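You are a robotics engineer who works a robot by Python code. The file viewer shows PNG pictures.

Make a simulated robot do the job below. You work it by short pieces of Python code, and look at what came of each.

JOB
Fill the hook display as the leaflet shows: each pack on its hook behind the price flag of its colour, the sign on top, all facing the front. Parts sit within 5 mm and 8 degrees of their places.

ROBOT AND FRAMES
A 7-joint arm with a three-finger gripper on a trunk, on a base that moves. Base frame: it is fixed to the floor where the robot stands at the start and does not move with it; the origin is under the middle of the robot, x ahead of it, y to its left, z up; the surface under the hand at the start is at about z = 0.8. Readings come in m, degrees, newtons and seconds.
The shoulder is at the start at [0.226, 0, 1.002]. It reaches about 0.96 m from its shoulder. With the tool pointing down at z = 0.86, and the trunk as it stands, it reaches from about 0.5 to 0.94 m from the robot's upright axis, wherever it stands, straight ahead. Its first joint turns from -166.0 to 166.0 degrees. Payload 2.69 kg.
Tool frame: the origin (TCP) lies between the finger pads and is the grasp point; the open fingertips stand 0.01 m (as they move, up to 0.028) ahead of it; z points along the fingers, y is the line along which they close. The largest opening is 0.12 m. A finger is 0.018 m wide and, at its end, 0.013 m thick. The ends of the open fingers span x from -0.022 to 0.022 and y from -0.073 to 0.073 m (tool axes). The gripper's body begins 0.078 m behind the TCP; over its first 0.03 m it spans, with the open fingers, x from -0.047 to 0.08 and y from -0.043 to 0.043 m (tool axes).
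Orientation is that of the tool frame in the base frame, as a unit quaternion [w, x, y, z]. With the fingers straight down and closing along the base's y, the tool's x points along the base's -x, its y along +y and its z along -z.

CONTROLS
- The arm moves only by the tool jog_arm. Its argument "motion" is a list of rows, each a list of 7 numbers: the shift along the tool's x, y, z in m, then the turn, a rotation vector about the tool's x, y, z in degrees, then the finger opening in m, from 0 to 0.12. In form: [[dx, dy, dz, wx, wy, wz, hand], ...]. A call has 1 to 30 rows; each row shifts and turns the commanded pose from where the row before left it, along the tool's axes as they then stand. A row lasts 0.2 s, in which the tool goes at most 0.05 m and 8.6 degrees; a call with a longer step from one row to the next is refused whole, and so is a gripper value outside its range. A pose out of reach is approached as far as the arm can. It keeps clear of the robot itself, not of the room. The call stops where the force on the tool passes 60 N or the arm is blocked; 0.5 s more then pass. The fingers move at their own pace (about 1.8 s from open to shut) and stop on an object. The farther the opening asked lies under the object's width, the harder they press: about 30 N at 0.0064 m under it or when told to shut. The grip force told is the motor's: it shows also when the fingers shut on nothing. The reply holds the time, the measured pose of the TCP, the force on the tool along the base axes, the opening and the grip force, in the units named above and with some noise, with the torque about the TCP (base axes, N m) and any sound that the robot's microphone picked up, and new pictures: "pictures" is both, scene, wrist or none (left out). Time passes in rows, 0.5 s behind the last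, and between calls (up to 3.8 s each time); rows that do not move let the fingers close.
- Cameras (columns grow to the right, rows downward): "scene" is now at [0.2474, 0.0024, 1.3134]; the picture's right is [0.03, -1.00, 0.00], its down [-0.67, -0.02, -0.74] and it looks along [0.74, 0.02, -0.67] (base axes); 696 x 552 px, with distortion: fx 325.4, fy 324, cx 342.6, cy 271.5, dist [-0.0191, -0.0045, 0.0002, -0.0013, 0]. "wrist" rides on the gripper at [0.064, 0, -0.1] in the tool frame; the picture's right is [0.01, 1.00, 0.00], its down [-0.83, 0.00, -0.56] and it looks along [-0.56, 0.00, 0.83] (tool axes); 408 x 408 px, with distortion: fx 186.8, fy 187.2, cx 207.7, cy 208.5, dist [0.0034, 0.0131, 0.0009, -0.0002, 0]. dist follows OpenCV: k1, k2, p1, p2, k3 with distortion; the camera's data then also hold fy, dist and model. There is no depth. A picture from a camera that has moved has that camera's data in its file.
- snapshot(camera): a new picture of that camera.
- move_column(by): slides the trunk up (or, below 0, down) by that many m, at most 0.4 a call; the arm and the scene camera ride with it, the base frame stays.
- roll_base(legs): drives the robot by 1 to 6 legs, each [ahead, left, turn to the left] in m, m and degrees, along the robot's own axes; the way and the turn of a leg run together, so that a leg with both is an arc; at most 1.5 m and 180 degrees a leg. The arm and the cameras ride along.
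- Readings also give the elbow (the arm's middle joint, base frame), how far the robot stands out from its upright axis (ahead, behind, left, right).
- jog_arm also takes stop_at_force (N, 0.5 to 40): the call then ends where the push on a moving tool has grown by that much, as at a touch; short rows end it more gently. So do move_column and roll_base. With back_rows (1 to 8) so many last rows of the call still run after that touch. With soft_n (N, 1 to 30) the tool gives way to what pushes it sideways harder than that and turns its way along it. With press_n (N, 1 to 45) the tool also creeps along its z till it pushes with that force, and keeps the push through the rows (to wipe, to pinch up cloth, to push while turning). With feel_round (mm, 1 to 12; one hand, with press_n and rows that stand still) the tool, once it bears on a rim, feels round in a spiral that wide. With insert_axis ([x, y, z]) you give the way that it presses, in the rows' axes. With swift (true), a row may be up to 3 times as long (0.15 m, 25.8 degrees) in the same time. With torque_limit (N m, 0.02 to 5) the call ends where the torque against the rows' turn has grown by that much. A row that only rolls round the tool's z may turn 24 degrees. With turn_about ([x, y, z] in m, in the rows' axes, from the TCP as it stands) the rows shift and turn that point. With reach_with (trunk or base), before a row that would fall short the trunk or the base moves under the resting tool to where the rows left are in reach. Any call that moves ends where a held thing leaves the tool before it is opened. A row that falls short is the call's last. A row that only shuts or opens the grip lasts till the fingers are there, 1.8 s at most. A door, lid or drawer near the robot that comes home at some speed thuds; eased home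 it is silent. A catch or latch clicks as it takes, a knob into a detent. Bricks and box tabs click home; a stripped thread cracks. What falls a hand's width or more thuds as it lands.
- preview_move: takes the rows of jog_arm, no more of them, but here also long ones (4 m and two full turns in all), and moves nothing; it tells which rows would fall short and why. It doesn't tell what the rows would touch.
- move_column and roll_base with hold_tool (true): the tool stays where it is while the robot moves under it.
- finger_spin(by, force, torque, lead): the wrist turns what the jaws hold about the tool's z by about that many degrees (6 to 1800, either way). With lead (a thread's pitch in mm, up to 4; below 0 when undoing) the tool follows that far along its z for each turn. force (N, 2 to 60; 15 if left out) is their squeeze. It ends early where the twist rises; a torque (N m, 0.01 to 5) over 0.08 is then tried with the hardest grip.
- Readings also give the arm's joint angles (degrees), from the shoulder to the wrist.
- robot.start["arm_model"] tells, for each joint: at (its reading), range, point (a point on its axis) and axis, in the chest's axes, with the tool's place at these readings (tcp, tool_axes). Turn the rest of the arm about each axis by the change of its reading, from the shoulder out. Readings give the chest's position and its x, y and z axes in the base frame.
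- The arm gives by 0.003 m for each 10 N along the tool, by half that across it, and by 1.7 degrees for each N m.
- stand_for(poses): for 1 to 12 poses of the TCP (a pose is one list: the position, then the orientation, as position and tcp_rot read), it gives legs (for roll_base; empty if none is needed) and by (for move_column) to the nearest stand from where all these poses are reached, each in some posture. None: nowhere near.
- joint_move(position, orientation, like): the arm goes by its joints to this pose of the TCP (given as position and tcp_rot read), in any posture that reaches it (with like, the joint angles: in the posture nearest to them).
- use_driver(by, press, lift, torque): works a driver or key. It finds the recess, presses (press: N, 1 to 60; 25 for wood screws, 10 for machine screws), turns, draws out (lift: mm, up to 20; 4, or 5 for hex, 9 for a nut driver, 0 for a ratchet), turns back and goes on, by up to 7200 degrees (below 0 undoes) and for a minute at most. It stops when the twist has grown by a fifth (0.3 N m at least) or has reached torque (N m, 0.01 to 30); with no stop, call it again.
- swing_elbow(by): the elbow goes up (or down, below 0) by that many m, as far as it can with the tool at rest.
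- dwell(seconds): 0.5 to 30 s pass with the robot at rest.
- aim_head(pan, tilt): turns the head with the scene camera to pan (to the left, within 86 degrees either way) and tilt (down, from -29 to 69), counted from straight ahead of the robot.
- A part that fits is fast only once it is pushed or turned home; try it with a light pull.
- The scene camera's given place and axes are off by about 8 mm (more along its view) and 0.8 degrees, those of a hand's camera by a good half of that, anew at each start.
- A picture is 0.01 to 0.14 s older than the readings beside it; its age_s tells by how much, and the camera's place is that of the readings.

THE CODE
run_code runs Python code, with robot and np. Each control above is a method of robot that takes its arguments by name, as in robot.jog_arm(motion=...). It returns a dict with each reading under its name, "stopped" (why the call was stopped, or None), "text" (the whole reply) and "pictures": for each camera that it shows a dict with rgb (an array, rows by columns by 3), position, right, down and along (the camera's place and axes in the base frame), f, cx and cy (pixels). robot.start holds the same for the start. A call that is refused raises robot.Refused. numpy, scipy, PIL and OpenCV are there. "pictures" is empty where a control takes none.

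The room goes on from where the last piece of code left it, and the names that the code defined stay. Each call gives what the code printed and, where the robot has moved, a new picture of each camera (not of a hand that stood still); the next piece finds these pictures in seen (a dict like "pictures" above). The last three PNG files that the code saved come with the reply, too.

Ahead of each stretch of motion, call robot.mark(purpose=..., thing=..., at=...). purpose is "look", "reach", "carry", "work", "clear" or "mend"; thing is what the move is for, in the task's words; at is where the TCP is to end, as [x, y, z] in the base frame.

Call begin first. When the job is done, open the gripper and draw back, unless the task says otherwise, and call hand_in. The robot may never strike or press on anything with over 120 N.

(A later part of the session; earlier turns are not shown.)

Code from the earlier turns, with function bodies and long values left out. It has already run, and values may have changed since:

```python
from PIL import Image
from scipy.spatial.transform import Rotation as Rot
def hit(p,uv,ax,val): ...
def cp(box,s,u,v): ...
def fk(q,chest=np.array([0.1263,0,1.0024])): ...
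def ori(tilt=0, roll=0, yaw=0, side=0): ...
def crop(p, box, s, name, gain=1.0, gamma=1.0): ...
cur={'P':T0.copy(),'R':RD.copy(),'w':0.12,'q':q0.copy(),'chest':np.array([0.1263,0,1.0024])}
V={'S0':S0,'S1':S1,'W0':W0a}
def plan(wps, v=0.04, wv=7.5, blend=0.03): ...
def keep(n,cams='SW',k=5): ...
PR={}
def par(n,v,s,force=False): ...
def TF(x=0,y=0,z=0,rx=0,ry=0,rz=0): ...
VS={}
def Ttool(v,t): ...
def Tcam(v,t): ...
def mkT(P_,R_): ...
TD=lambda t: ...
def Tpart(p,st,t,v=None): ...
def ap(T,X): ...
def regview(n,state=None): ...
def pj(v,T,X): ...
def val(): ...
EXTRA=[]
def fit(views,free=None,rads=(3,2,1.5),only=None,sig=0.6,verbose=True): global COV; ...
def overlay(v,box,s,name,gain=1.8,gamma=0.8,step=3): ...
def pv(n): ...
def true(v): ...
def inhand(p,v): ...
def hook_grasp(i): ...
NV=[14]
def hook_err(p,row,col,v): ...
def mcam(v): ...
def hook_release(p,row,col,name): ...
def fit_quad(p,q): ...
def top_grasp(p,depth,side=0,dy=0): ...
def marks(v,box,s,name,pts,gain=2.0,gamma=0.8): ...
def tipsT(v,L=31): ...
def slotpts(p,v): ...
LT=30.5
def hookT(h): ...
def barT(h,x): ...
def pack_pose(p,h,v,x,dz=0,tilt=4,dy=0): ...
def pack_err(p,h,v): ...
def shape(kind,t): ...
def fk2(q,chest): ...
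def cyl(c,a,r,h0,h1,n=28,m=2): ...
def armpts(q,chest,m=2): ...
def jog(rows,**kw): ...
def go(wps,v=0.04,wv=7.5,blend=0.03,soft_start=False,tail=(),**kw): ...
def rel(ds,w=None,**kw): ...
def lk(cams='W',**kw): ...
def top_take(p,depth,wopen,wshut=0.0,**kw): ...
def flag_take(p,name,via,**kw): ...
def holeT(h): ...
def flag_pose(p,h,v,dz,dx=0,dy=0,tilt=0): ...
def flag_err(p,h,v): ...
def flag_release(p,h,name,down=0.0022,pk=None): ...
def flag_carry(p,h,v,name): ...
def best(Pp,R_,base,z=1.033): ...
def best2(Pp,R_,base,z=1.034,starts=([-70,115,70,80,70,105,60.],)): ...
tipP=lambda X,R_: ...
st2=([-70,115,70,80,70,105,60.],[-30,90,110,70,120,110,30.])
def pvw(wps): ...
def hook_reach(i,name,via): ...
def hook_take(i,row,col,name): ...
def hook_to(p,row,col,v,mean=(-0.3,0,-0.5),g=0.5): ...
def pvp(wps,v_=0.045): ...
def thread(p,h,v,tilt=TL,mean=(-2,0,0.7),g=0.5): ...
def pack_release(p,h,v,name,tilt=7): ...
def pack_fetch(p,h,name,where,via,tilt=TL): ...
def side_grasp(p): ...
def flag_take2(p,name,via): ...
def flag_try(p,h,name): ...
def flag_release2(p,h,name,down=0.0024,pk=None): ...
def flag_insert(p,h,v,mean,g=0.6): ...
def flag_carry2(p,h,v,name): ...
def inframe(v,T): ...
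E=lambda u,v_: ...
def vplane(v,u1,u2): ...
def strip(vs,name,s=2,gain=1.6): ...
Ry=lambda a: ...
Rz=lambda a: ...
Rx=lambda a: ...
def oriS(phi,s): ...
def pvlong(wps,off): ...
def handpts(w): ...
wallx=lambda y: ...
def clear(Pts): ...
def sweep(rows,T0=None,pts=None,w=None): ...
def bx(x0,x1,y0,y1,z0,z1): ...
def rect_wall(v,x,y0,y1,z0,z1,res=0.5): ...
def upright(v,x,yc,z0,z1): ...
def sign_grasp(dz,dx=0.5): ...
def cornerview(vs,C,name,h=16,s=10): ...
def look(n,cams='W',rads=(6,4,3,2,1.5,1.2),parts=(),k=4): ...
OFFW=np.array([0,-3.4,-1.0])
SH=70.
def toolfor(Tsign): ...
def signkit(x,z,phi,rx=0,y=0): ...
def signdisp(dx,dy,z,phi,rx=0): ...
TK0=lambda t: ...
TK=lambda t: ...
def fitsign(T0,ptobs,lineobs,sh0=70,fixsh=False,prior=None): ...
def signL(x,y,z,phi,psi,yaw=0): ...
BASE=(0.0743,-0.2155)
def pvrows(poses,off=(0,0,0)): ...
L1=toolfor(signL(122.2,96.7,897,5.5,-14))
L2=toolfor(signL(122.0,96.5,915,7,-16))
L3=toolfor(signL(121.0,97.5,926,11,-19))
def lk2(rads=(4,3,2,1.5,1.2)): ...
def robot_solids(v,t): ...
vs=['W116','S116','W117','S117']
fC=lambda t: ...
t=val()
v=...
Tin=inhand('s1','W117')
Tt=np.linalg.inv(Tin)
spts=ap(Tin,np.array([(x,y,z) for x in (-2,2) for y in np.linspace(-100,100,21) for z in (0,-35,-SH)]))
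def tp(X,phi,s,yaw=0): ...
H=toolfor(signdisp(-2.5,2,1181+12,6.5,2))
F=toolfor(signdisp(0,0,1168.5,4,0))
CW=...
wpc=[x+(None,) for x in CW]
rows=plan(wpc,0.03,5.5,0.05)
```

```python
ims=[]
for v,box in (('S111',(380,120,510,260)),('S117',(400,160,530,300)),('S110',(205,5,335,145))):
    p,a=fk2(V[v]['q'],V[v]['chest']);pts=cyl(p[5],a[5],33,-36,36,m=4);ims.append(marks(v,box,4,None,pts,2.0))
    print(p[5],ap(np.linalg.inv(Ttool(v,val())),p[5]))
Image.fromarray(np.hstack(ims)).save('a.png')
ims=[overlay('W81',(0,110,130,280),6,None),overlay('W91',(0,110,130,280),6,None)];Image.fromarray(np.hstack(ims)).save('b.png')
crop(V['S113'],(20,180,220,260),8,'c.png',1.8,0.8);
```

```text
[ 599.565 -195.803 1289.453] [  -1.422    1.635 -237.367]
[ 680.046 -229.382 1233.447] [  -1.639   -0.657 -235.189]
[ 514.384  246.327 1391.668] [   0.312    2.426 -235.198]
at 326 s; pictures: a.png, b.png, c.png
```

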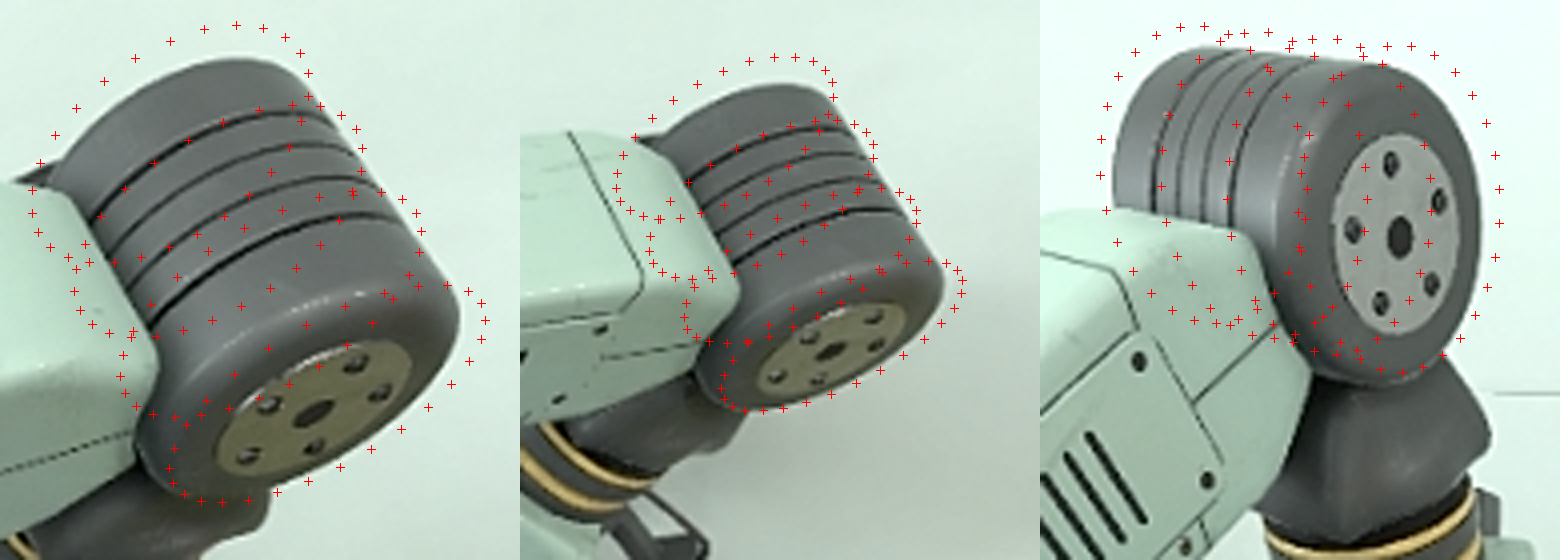

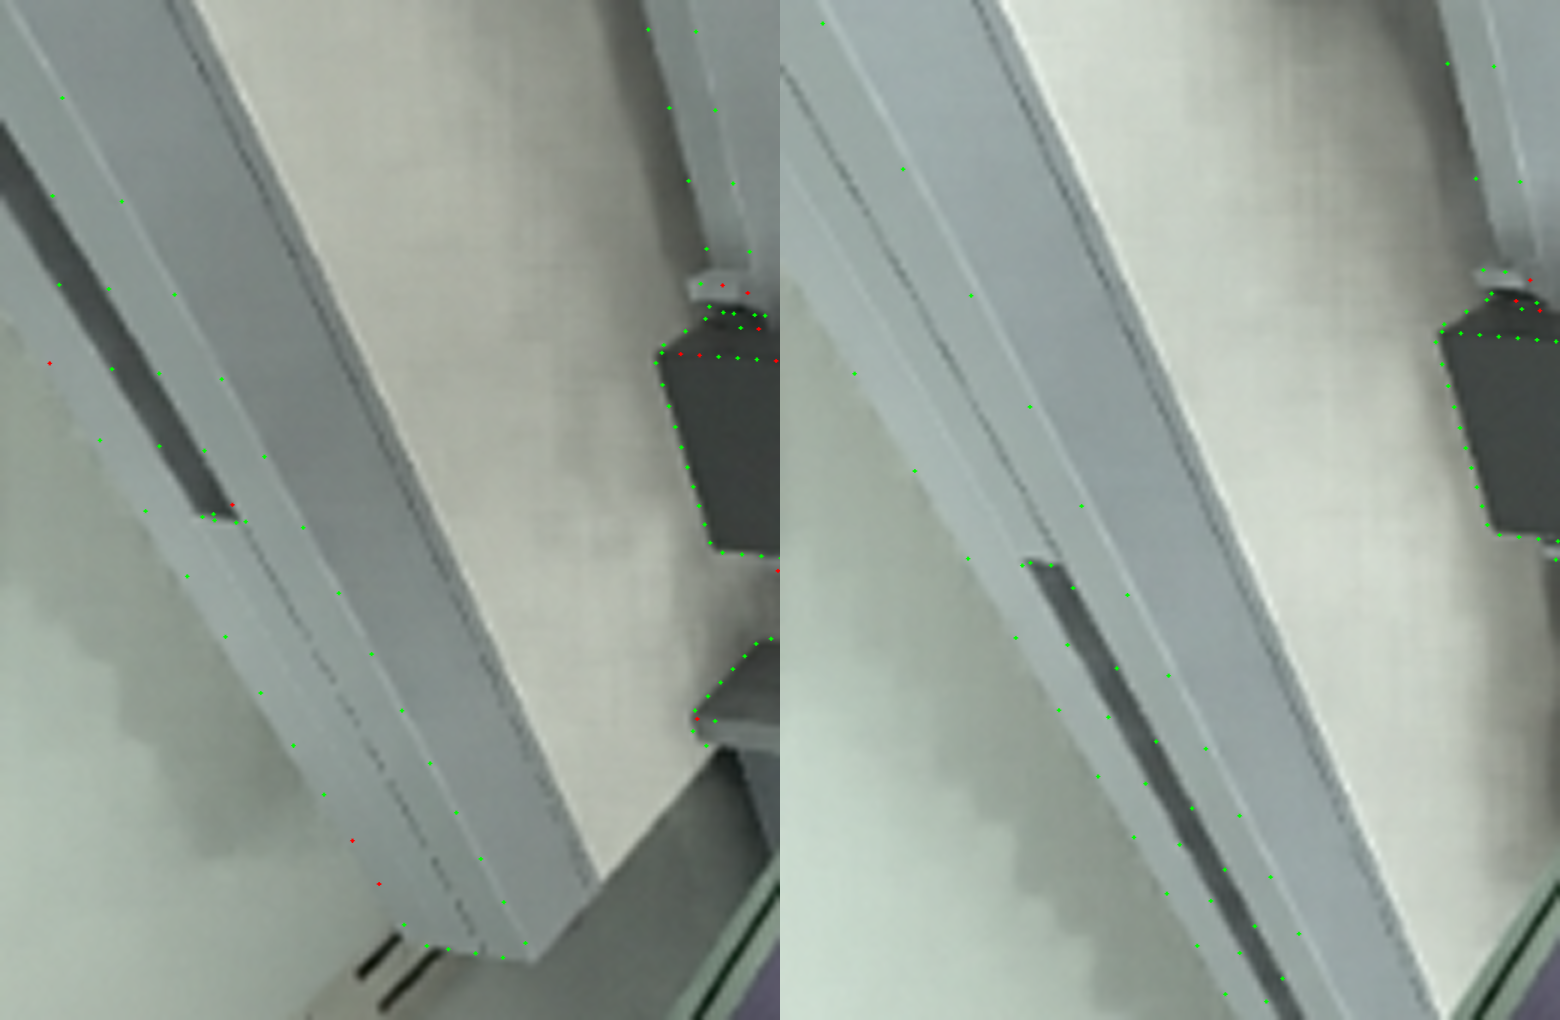

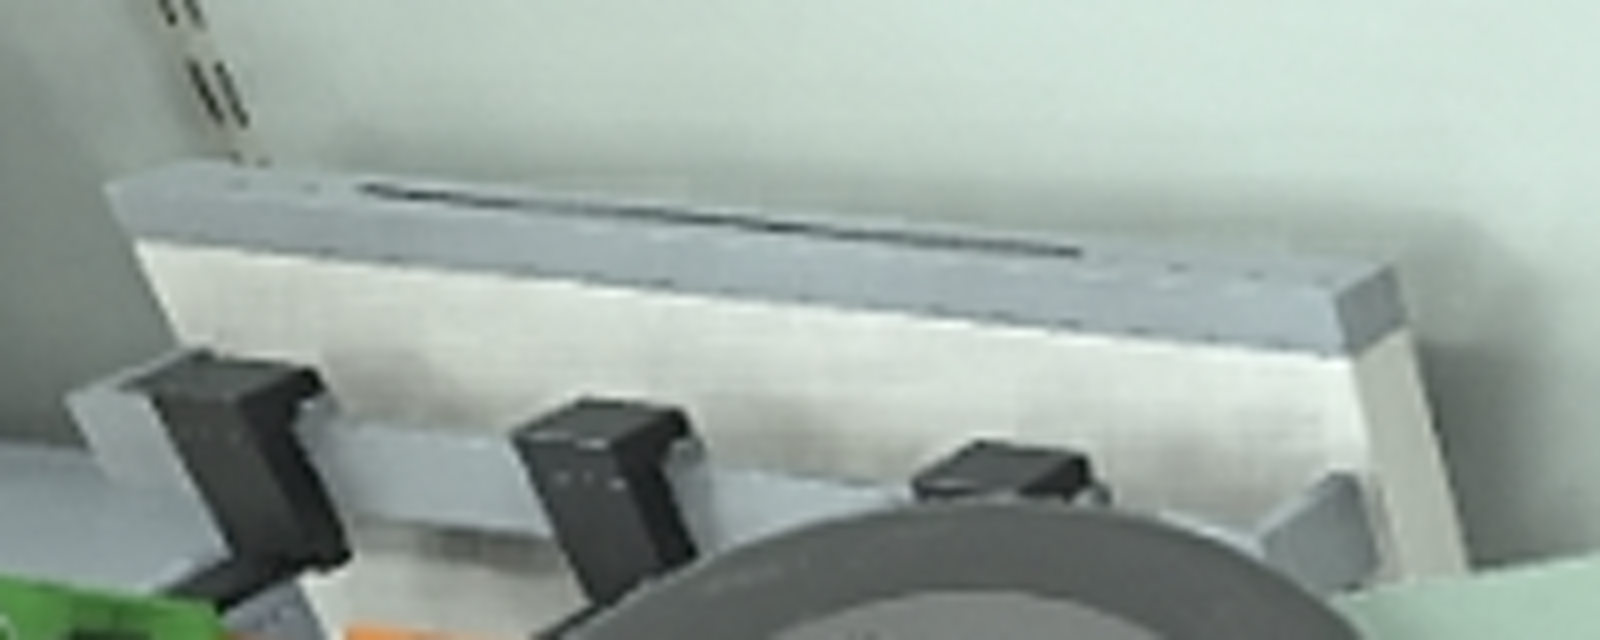

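```python
robot.mark(purpose='carry',thing='sign',at=[float(x) for x in F[0]])
H=toolfor(signdisp(-2.5,2,1181+12,7,2));wpc[-1]=H+(None,)
rows=plan(wpc,0.03,5.5,0.05);last=rows.pop();rows+=[[x*f for x in last[:6]]+[last[6]] for f in (.6,.3,.1)]
pv_=robot.preview_move(motion=rows)['text'];assert 'every row' in pv_,pv_
r=jog(rows)
NV[0]+=1;n=NV[0];keep(n,'WS',6);V[f'S{n}']['q']=cur['q'].copy();V[f'S{n}']['chest']=cur['chest'].copy();regview(n);v=f'W{n}'
o=V[v]['Tt'][:3,:3].T@OFFW
for i in range(6): PR[f'{v}.{i}']=[o[i],o[i],2.5] if i<3 else [0.,0.,0.3]
fit([v,f'S{n}'],free=lambda x:x.startswith((v,f'S{n}')),rads=(6,4,3,2,1.5,1.2));t=val();true(v)
print(Ttool(v,t)[:3,3],'aim',H[0],Ttool(v,t)[:3,3]-V[v]['Tt'][:3,3])
overlay(v,(100,0,408,310),4,'a.png');overlay('S'+v[1:],(0,60,280,290),5,'b.png',1.6);
```

```text
P [0.726 0.318 1.275] t: 331.1 | wrist_force: [-0.1, -0.1, -0.5] | moment: [0.01, -0.01, 0.04] | gripper_width: 0.0041 | finger_force: 27.6 | joint angles: [-75.3, 115.8, 64.8, 64.6, 133.1, 103.5, 111.7] | elbow: [0.412, 0.0851, 1.202] | chest position: [0.2012, -0.214, 1.0335]
rad 6 n 712 free 12 med 1.094 -> 0.452
rad 4 n 698 free 12 med 0.36 -> 0.361
rad 3 n 699 free 12 med 0.307 -> 0.295
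rad 2 n 708 free 12 med 0.269 -> 0.24
rad 1.5 n 691 free 12 med 0.232 -> 0.221
rad 1.2 n 691 free 12 med 0.216 -> 0.215
[ 726.319  315.301 1271.236] aim [0.725 0.315 1.272] [ 0.819 -3.162 -3.274]
at 331 s; pictures: scene, wrist, a.png, b.png
```

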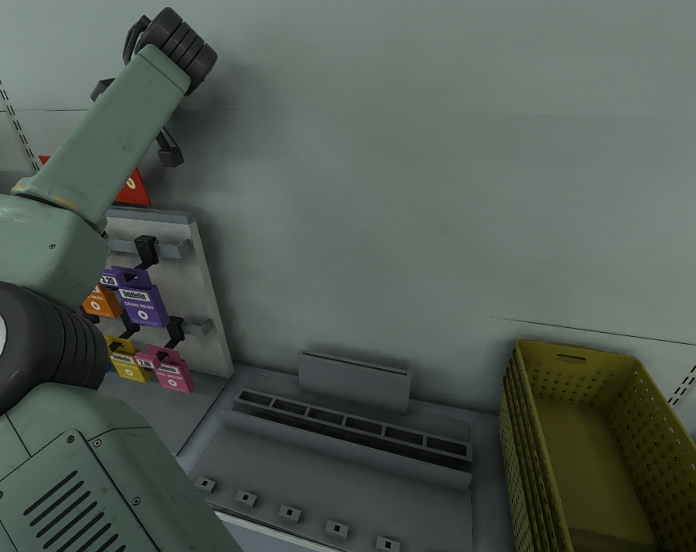

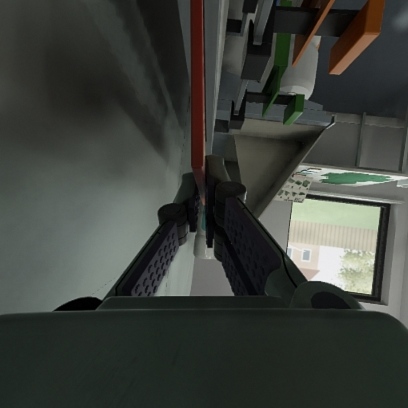

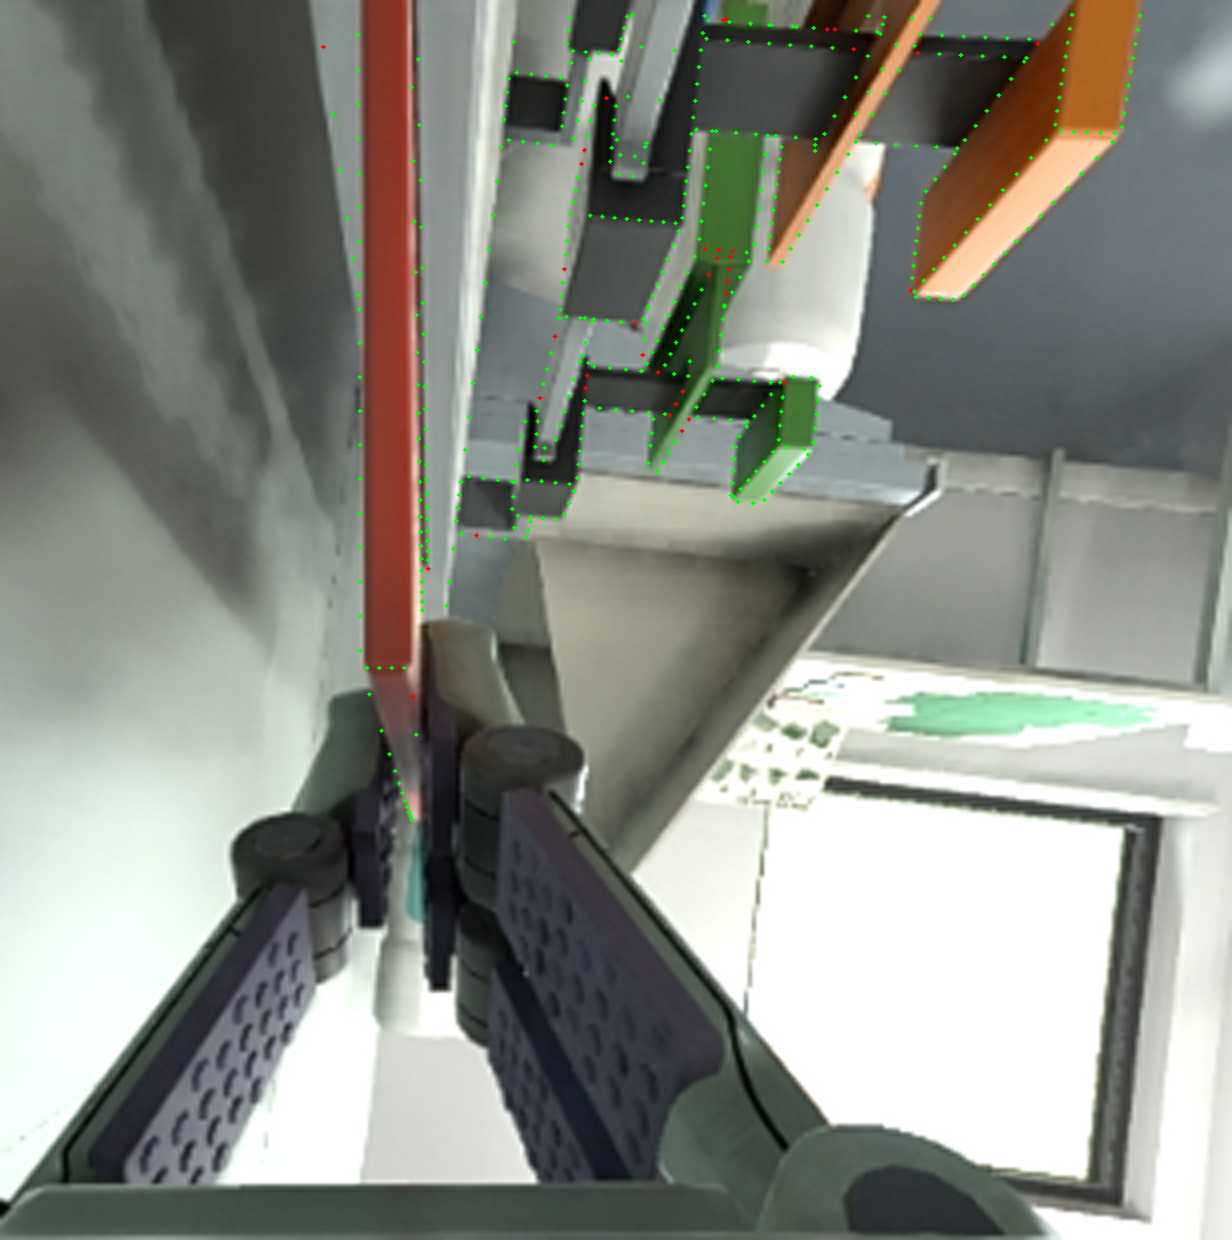

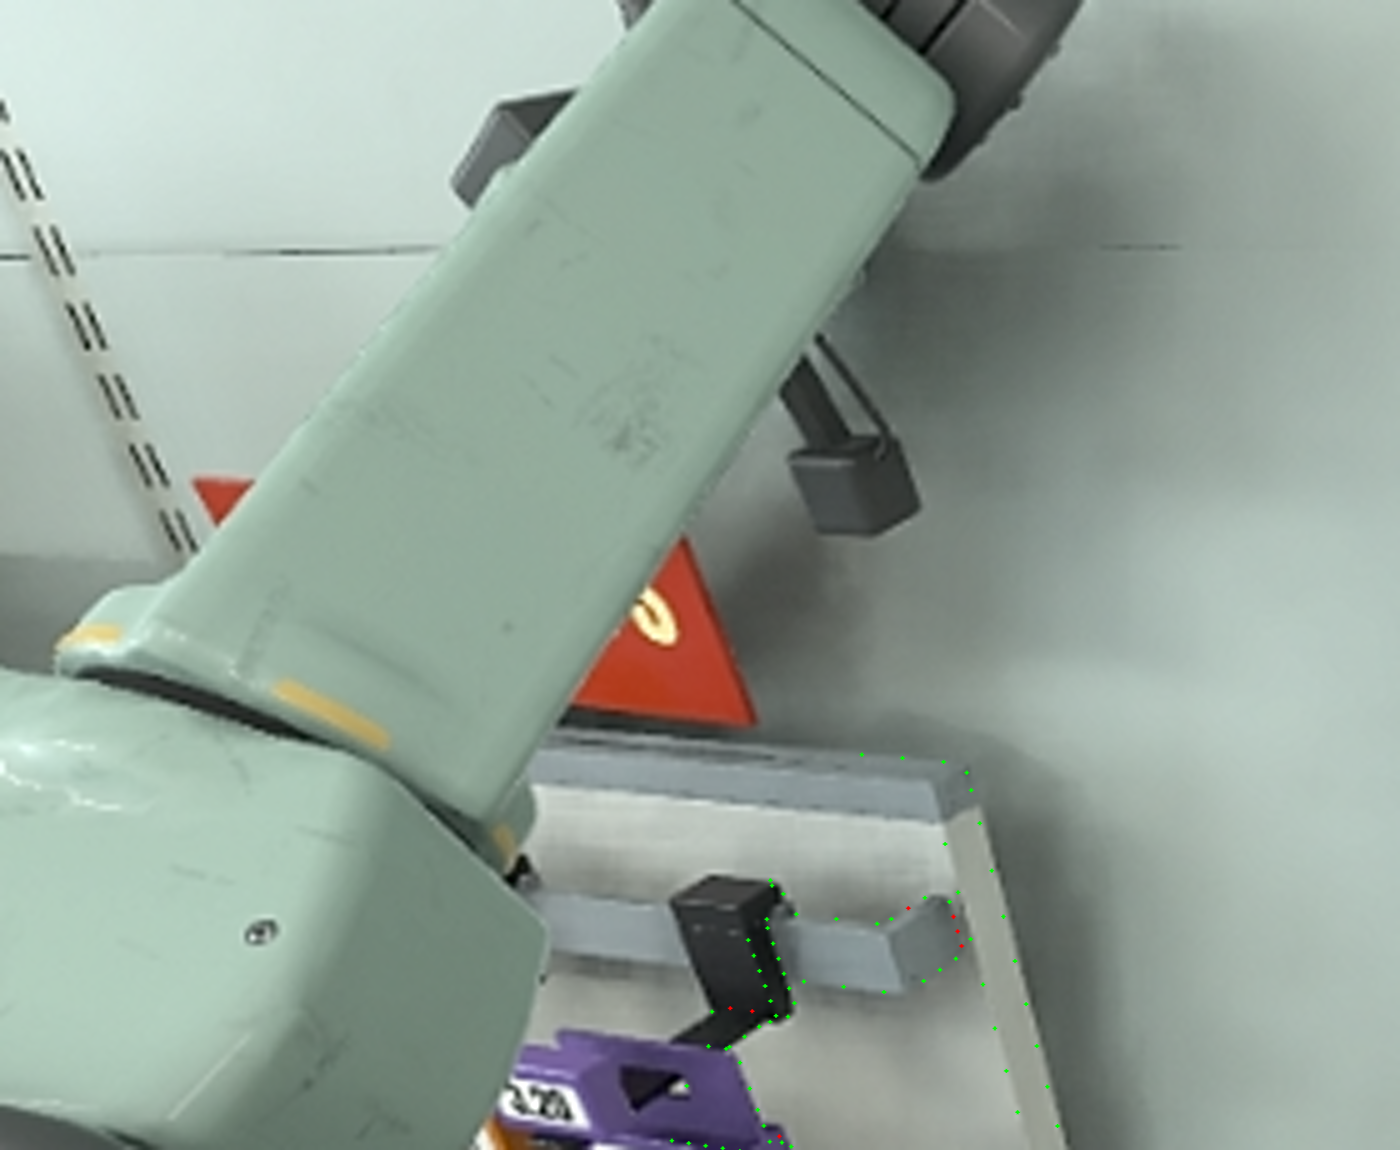

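```python
def rep(v):
    t=val();T=np.linalg.inv(TD(t)@TF(9.1,0,1181))@Tpart('s1',VS[v]['s1'],t,v)
    print('lower right',ap(T,np.array([0,-100,-70.])),'lower left',ap(T,np.array([0,100,-70.])),'yaw,tilt,roll',Rot.from_matrix(T[:3,:3]).as_euler('ZYX',degrees=True),'wall',round(clear(ap(Ttool(v,t),handpts(0.004)))['wall'],1));return T
def smarks(v,name='a.png'):
    t=val();sv='S'+v[1:];Ts_=Tpart('s1',VS[v]['s1'],t,v)
    pts=list(ap(Ts_,np.array([(2,-100,z) for z in (-70,-50,-30)]+[(-2,y,-70) for y in (-100,-80,-60,-40)]+[(-2,100,0),(-2,100,-10)],float)))+list(ap(TD(t),np.array([(6.6,-101,1181),(11.6,-101,1181),(0,-t['dw']/2,1181),(18.2,-t['dw']/2,1181)])))
    marks(sv,(105,170,205,230),14,name,pts,1.9)
rep(v);smarks(v)
marks(v,(150,0,260,200),6,'b.png',list(ap(TD(t),np.array([(x,y,1181) for x in (0,6.6,11.6,18.2) for y in (-40,-20,10,50,101)],float))),1.8)
crop(V[v],(50,230,190,320),8,'c.png',1.3,1.0);
```

```text
lower right [ -1.408 -97.993  11.317] lower left [ -0.739 101.863  18.854] yaw,tilt,roll [-0.461 -7.099  2.176] wall 10.2
at 331 s; pictures: a.png, b.png, c.png
```

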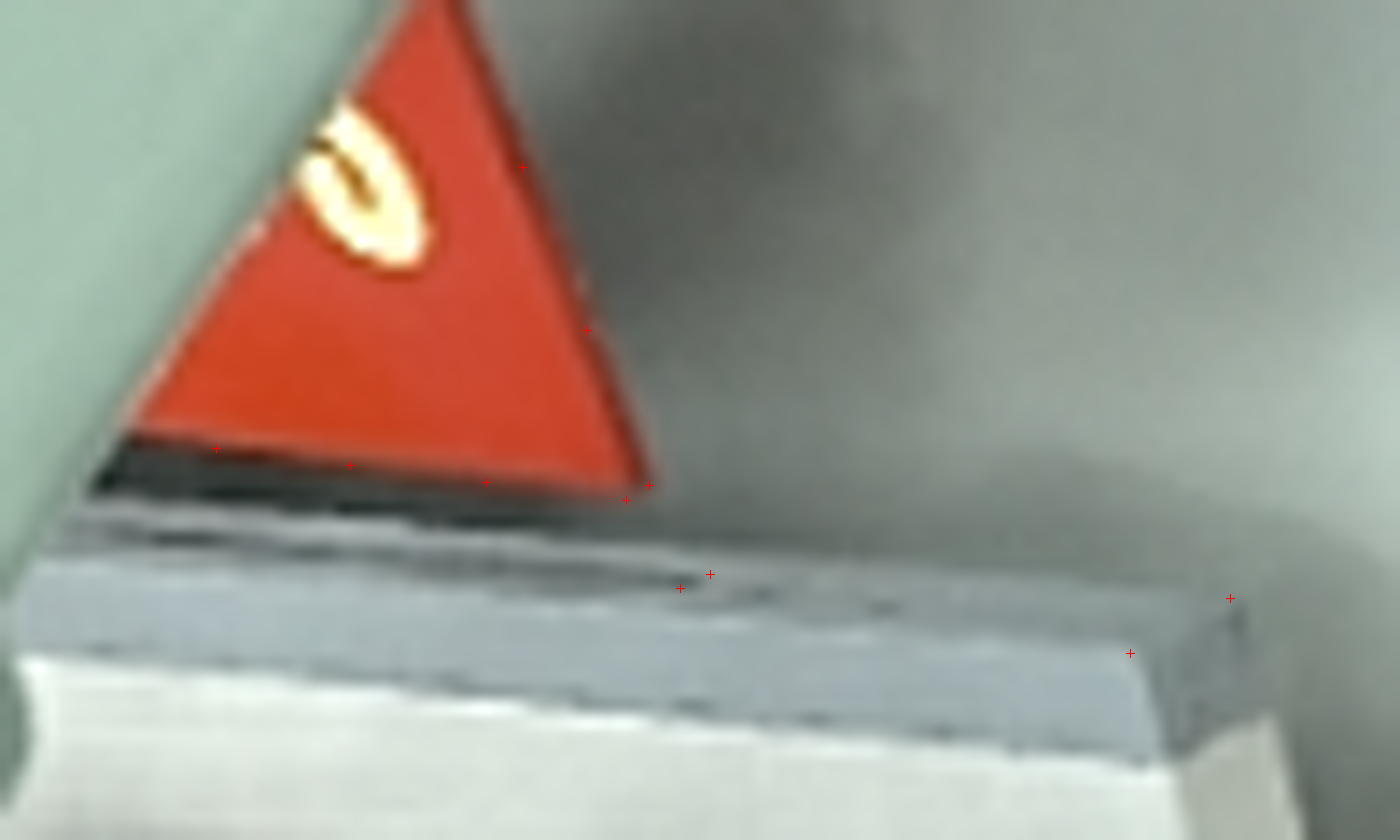

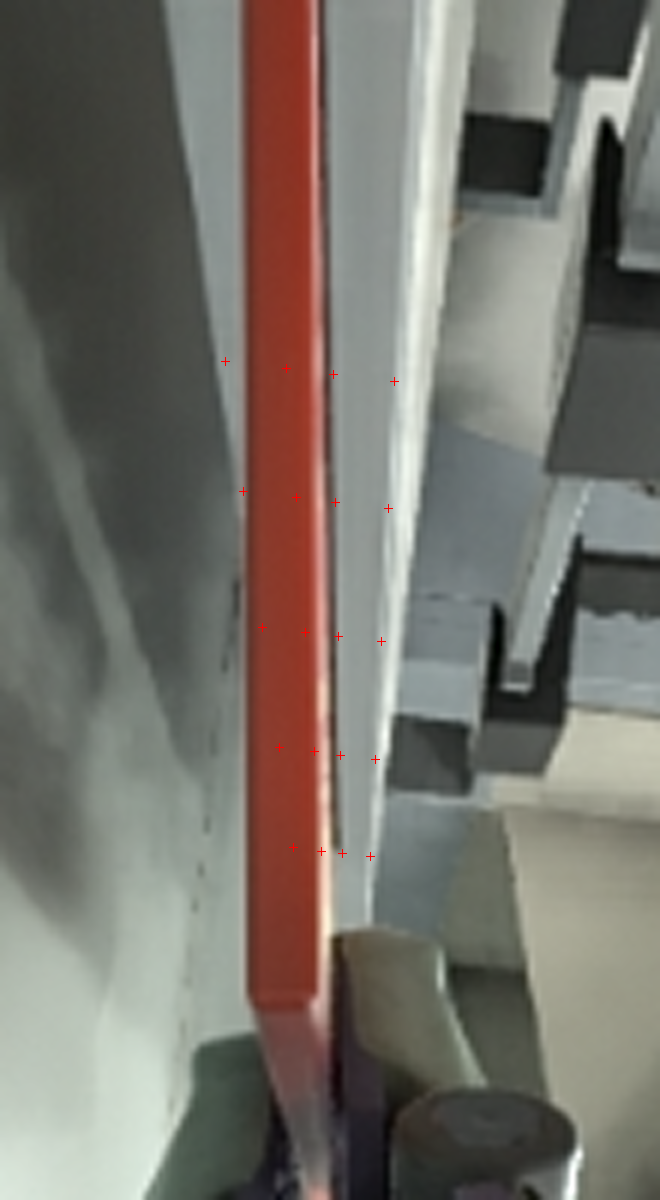

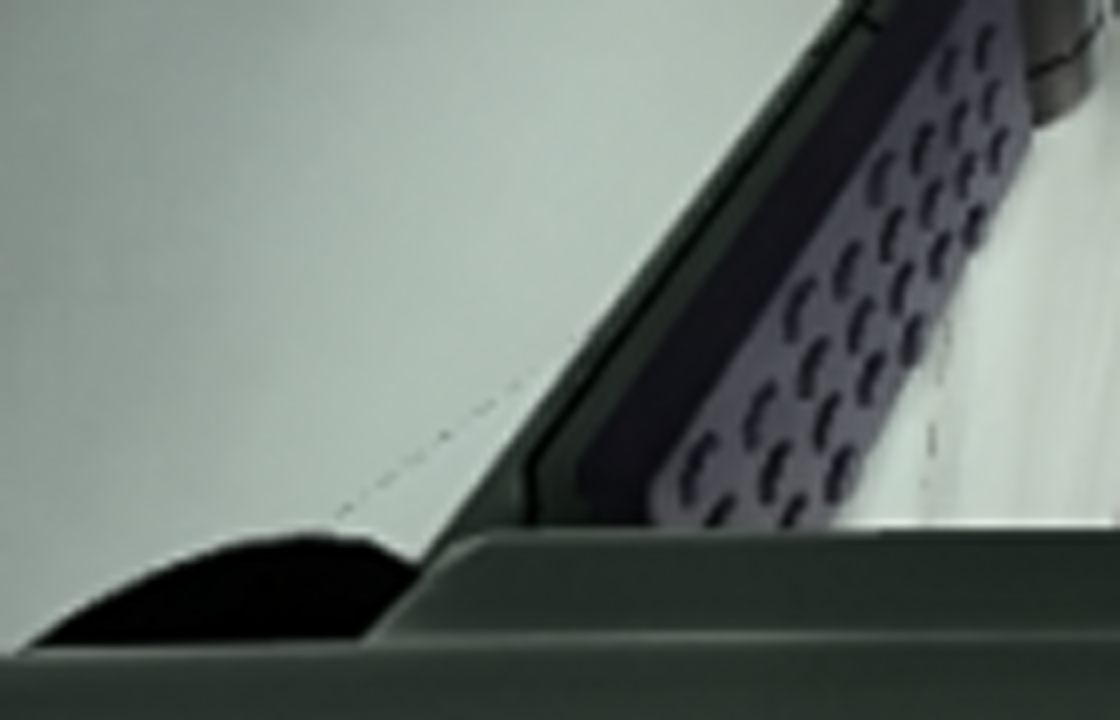

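```python
print([hit(mcam(v),cp((50,230),8,*u),2,1.333) for u in ((445,436),(340,516))],[hit(mcam(v),cp((150,0),6,*u),1,0.556) for u in ((228,660),(206,825))])
H2=toolfor(signdisp(0.3,3.2,1181+2.2,4.5,2))
r=go([H2+(None,)],v=0.004,wv=1.2)
def lk3():
    NV[0]+=1;n=NV[0];keep(n,'WS',6);V[f'S{n}']['q']=cur['q'].copy();V[f'S{n}']['chest']=cur['chest'].copy();regview(n);v=f'W{n}'
    o=V[v]['Tt'][:3,:3].T@OFFW
    for i in range(6): PR[f'{v}.{i}']=[o[i],o[i],1.5] if i<3 else [0.,0.,0.25]
    fit([v,f'S{n}'],free=lambda x:x.startswith((v,f'S{n}')),rads=(4,3,2,1.5,1.2),verbose=False);true(v);rep(v);smarks(v)
    marks(v,(150,0,260,200),6,'b.png',list(ap(TD(val()),np.array([(x,y,1181) for x in (0,6.6,11.6,18.2) for y in (-65,-40,-20,10,50,101)],float))),1.8);return v
OFFW=np.array([0.8,-3.2,-3.3]);v=lk3()
```

```text
[array([0.784, 0.323, 1.333]), array([0.784, 0.309, 1.333])] [array([0.781, 0.556, 1.088]), array([0.781, 0.556, 1.142])]
P [0.733 0.319 1.265] t: 332.3 | wrist_force: [-0.1, 0.6, 0.3] | moment: [0.02, -0.04, 0.01] | gripper_width: 0.0041 | finger_force: 27.7 | joint angles: [-73.6, 115.9, 66.8, 62.6, 133.1, 104.0, 113.0] | elbow: [0.4214, 0.0827, 1.1999] | chest position: [0.2011, -0.214, 1.0335]
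lower right [  1.69  -98.102   2.86 ] lower left [  1.276 101.813   8.652] yaw,tilt,roll [-0.013 -4.538  1.665] wall 2.5
at 332 s; pictures: scene, wrist, a.png, b.png
```

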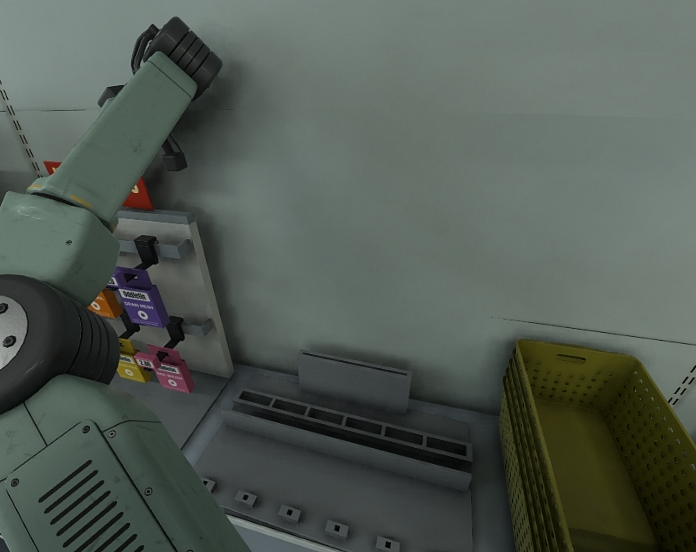

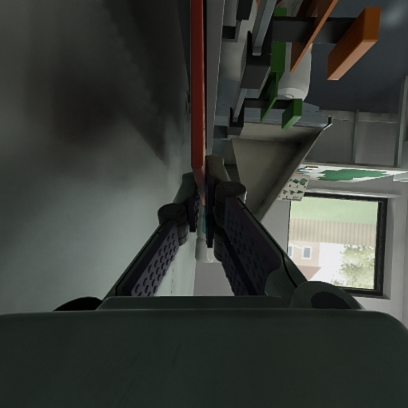

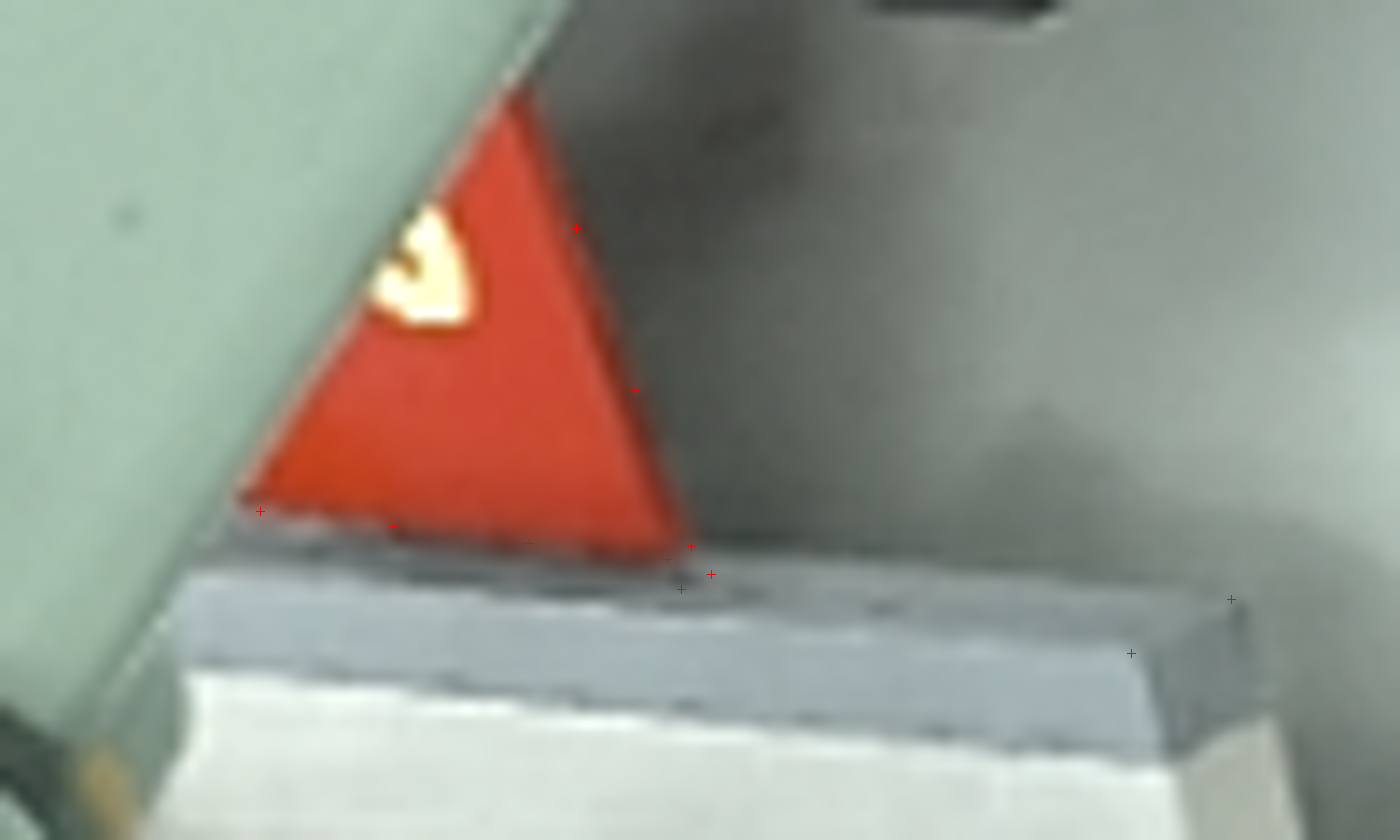

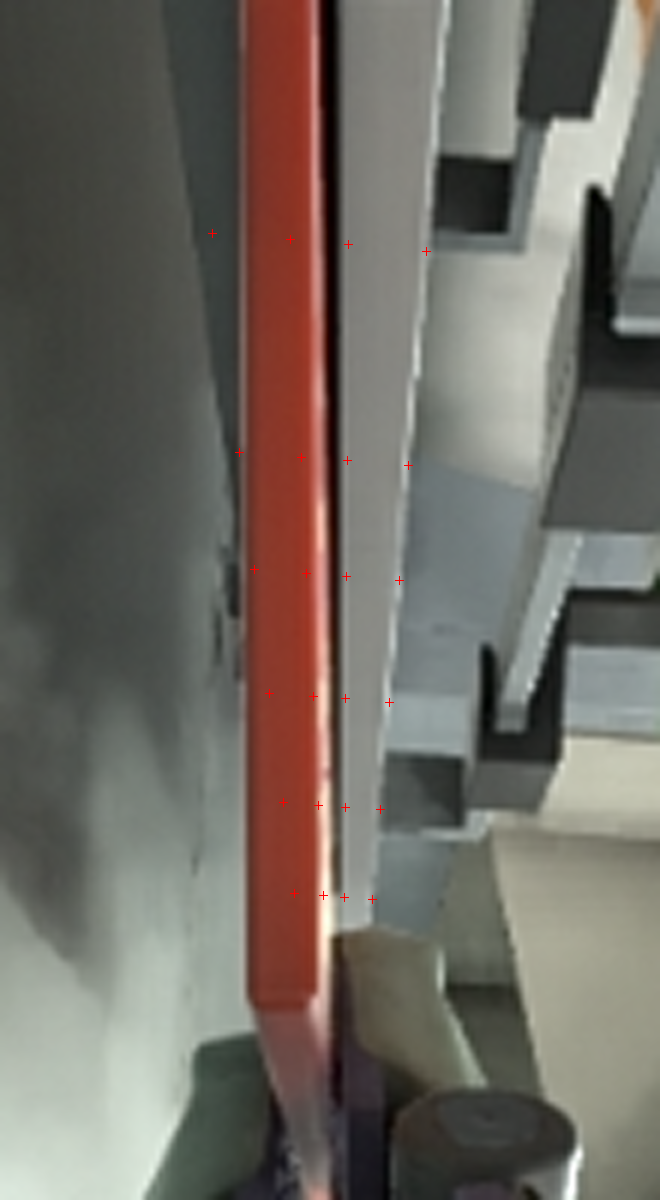

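```python
wallx=lambda y:786.5-(y+75)*np.tan(np.radians(0.51))
r=rel([[-0.0006,0,-0.0006],[-0.0004,0,-0.0006]]+[[0,0,-0.001]]*5,stop_at_force=2.5)
v=lk3()
```

```text
P [0.731 0.319 1.257] t: 334.1 | wrist_force: [0.1, -2.1, -0.8] | moment: [-0.02, -0.05, -0.02] | gripper_width: 0.0041 | finger_force: 27.6 | joint angles: [-74.3, 115.3, 66.8, 64.1, 133.1, 104.1, 112.2] | elbow: [0.4172, 0.0853, 1.1992] | chest position: [0.2012, -0.214, 1.0335]
lower right [ -0.141 -97.392  -3.643] lower left [ -0.124 102.514   2.484] yaw,tilt,roll [-0.148 -4.658  1.761] wall 11.6
at 334 s; pictures: scene, wrist, a.png, b.png
```

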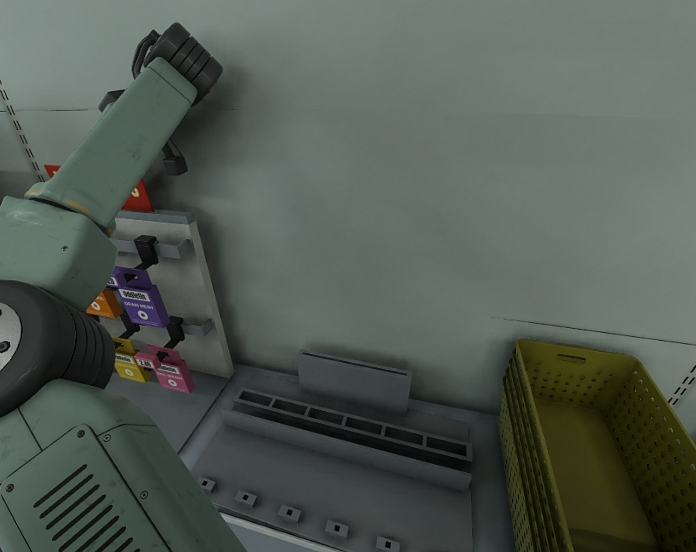

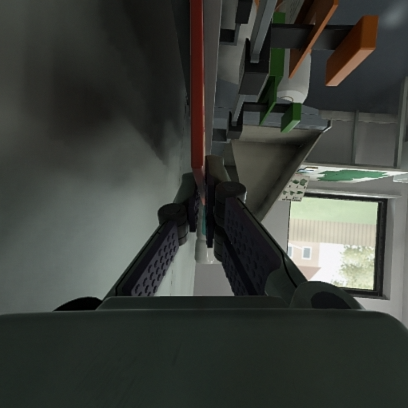

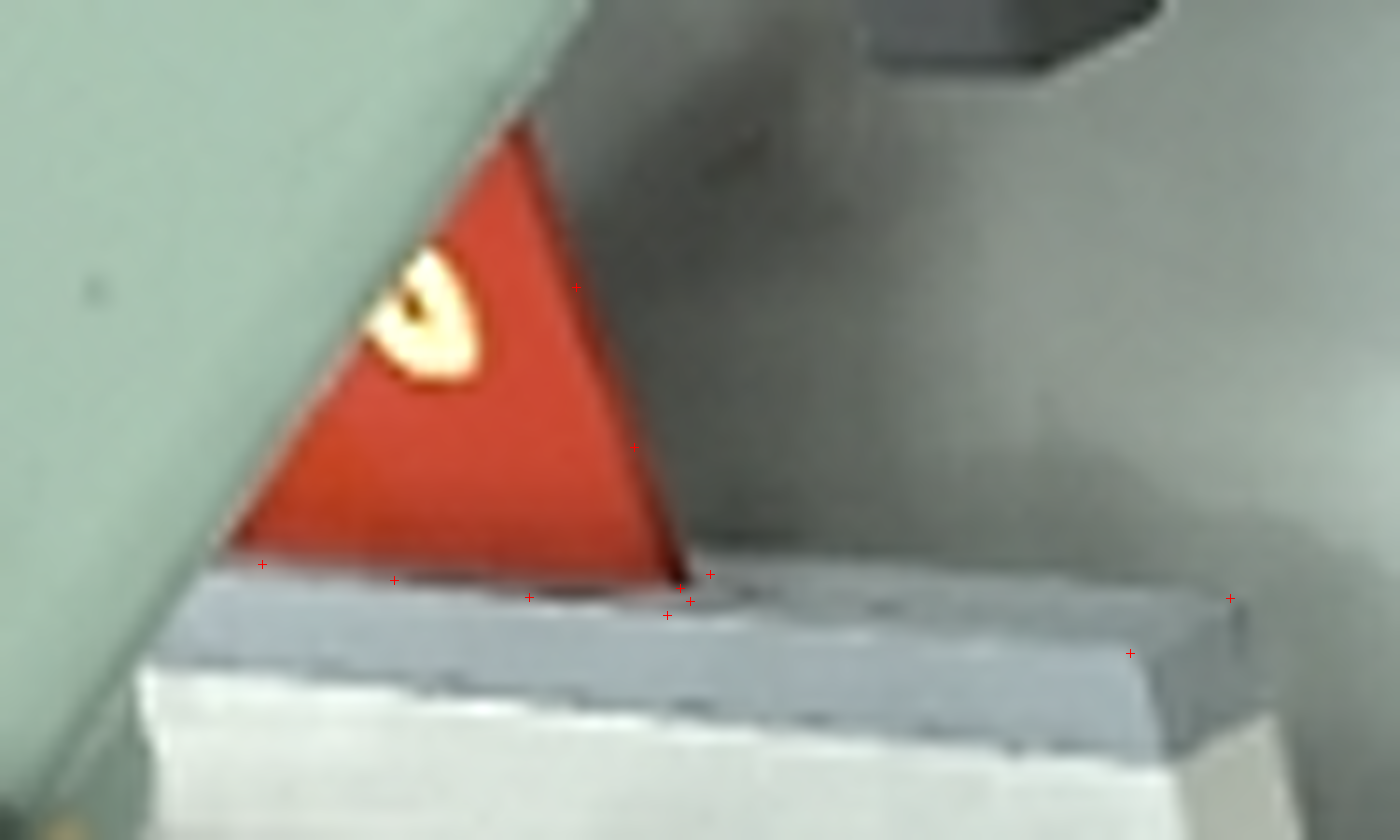

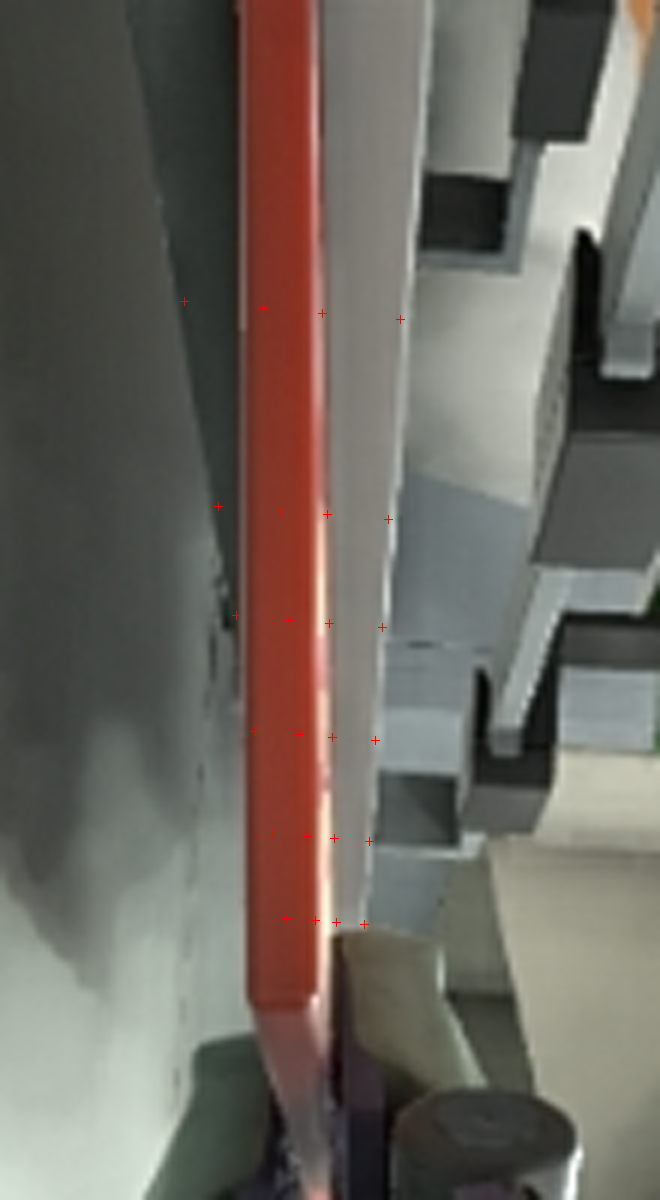

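```python
wps=[toolfor(signdisp(*a))+(None,) for a in [(0.25,-0.3,1181-3.9,4.2,1.6),(0.4,-0.2,1181-7,3.2,0),(0.6,0,1181-13.5,2.5,0)]]
r=go(wps,v=0.0014,wv=0.5,blend=0.001,stop_at_force=3.5)
v=lk3()
```

```text
P [0.734 0.318 1.248] t: 336.6 | wrist_force: [0.5, 0.6, 1.7] | moment: [0.13, -0.04, 0.0] | gripper_width: 0.0041 | finger_force: 27.8 | joint angles: [-73.2, 115.2, 67.9, 62.5, 132.2, 104.8, 113.6] | elbow: [0.424, 0.0835, 1.2005] | chest position: [0.2012, -0.214, 1.0336]
lower right [   0.385 -100.238  -12.889] lower left [  0.731  99.761 -12.095] yaw,tilt,roll [-0.109 -2.509  0.228] wall 7.5
at 337 s; pictures: scene, wrist, a.png, b.png
```

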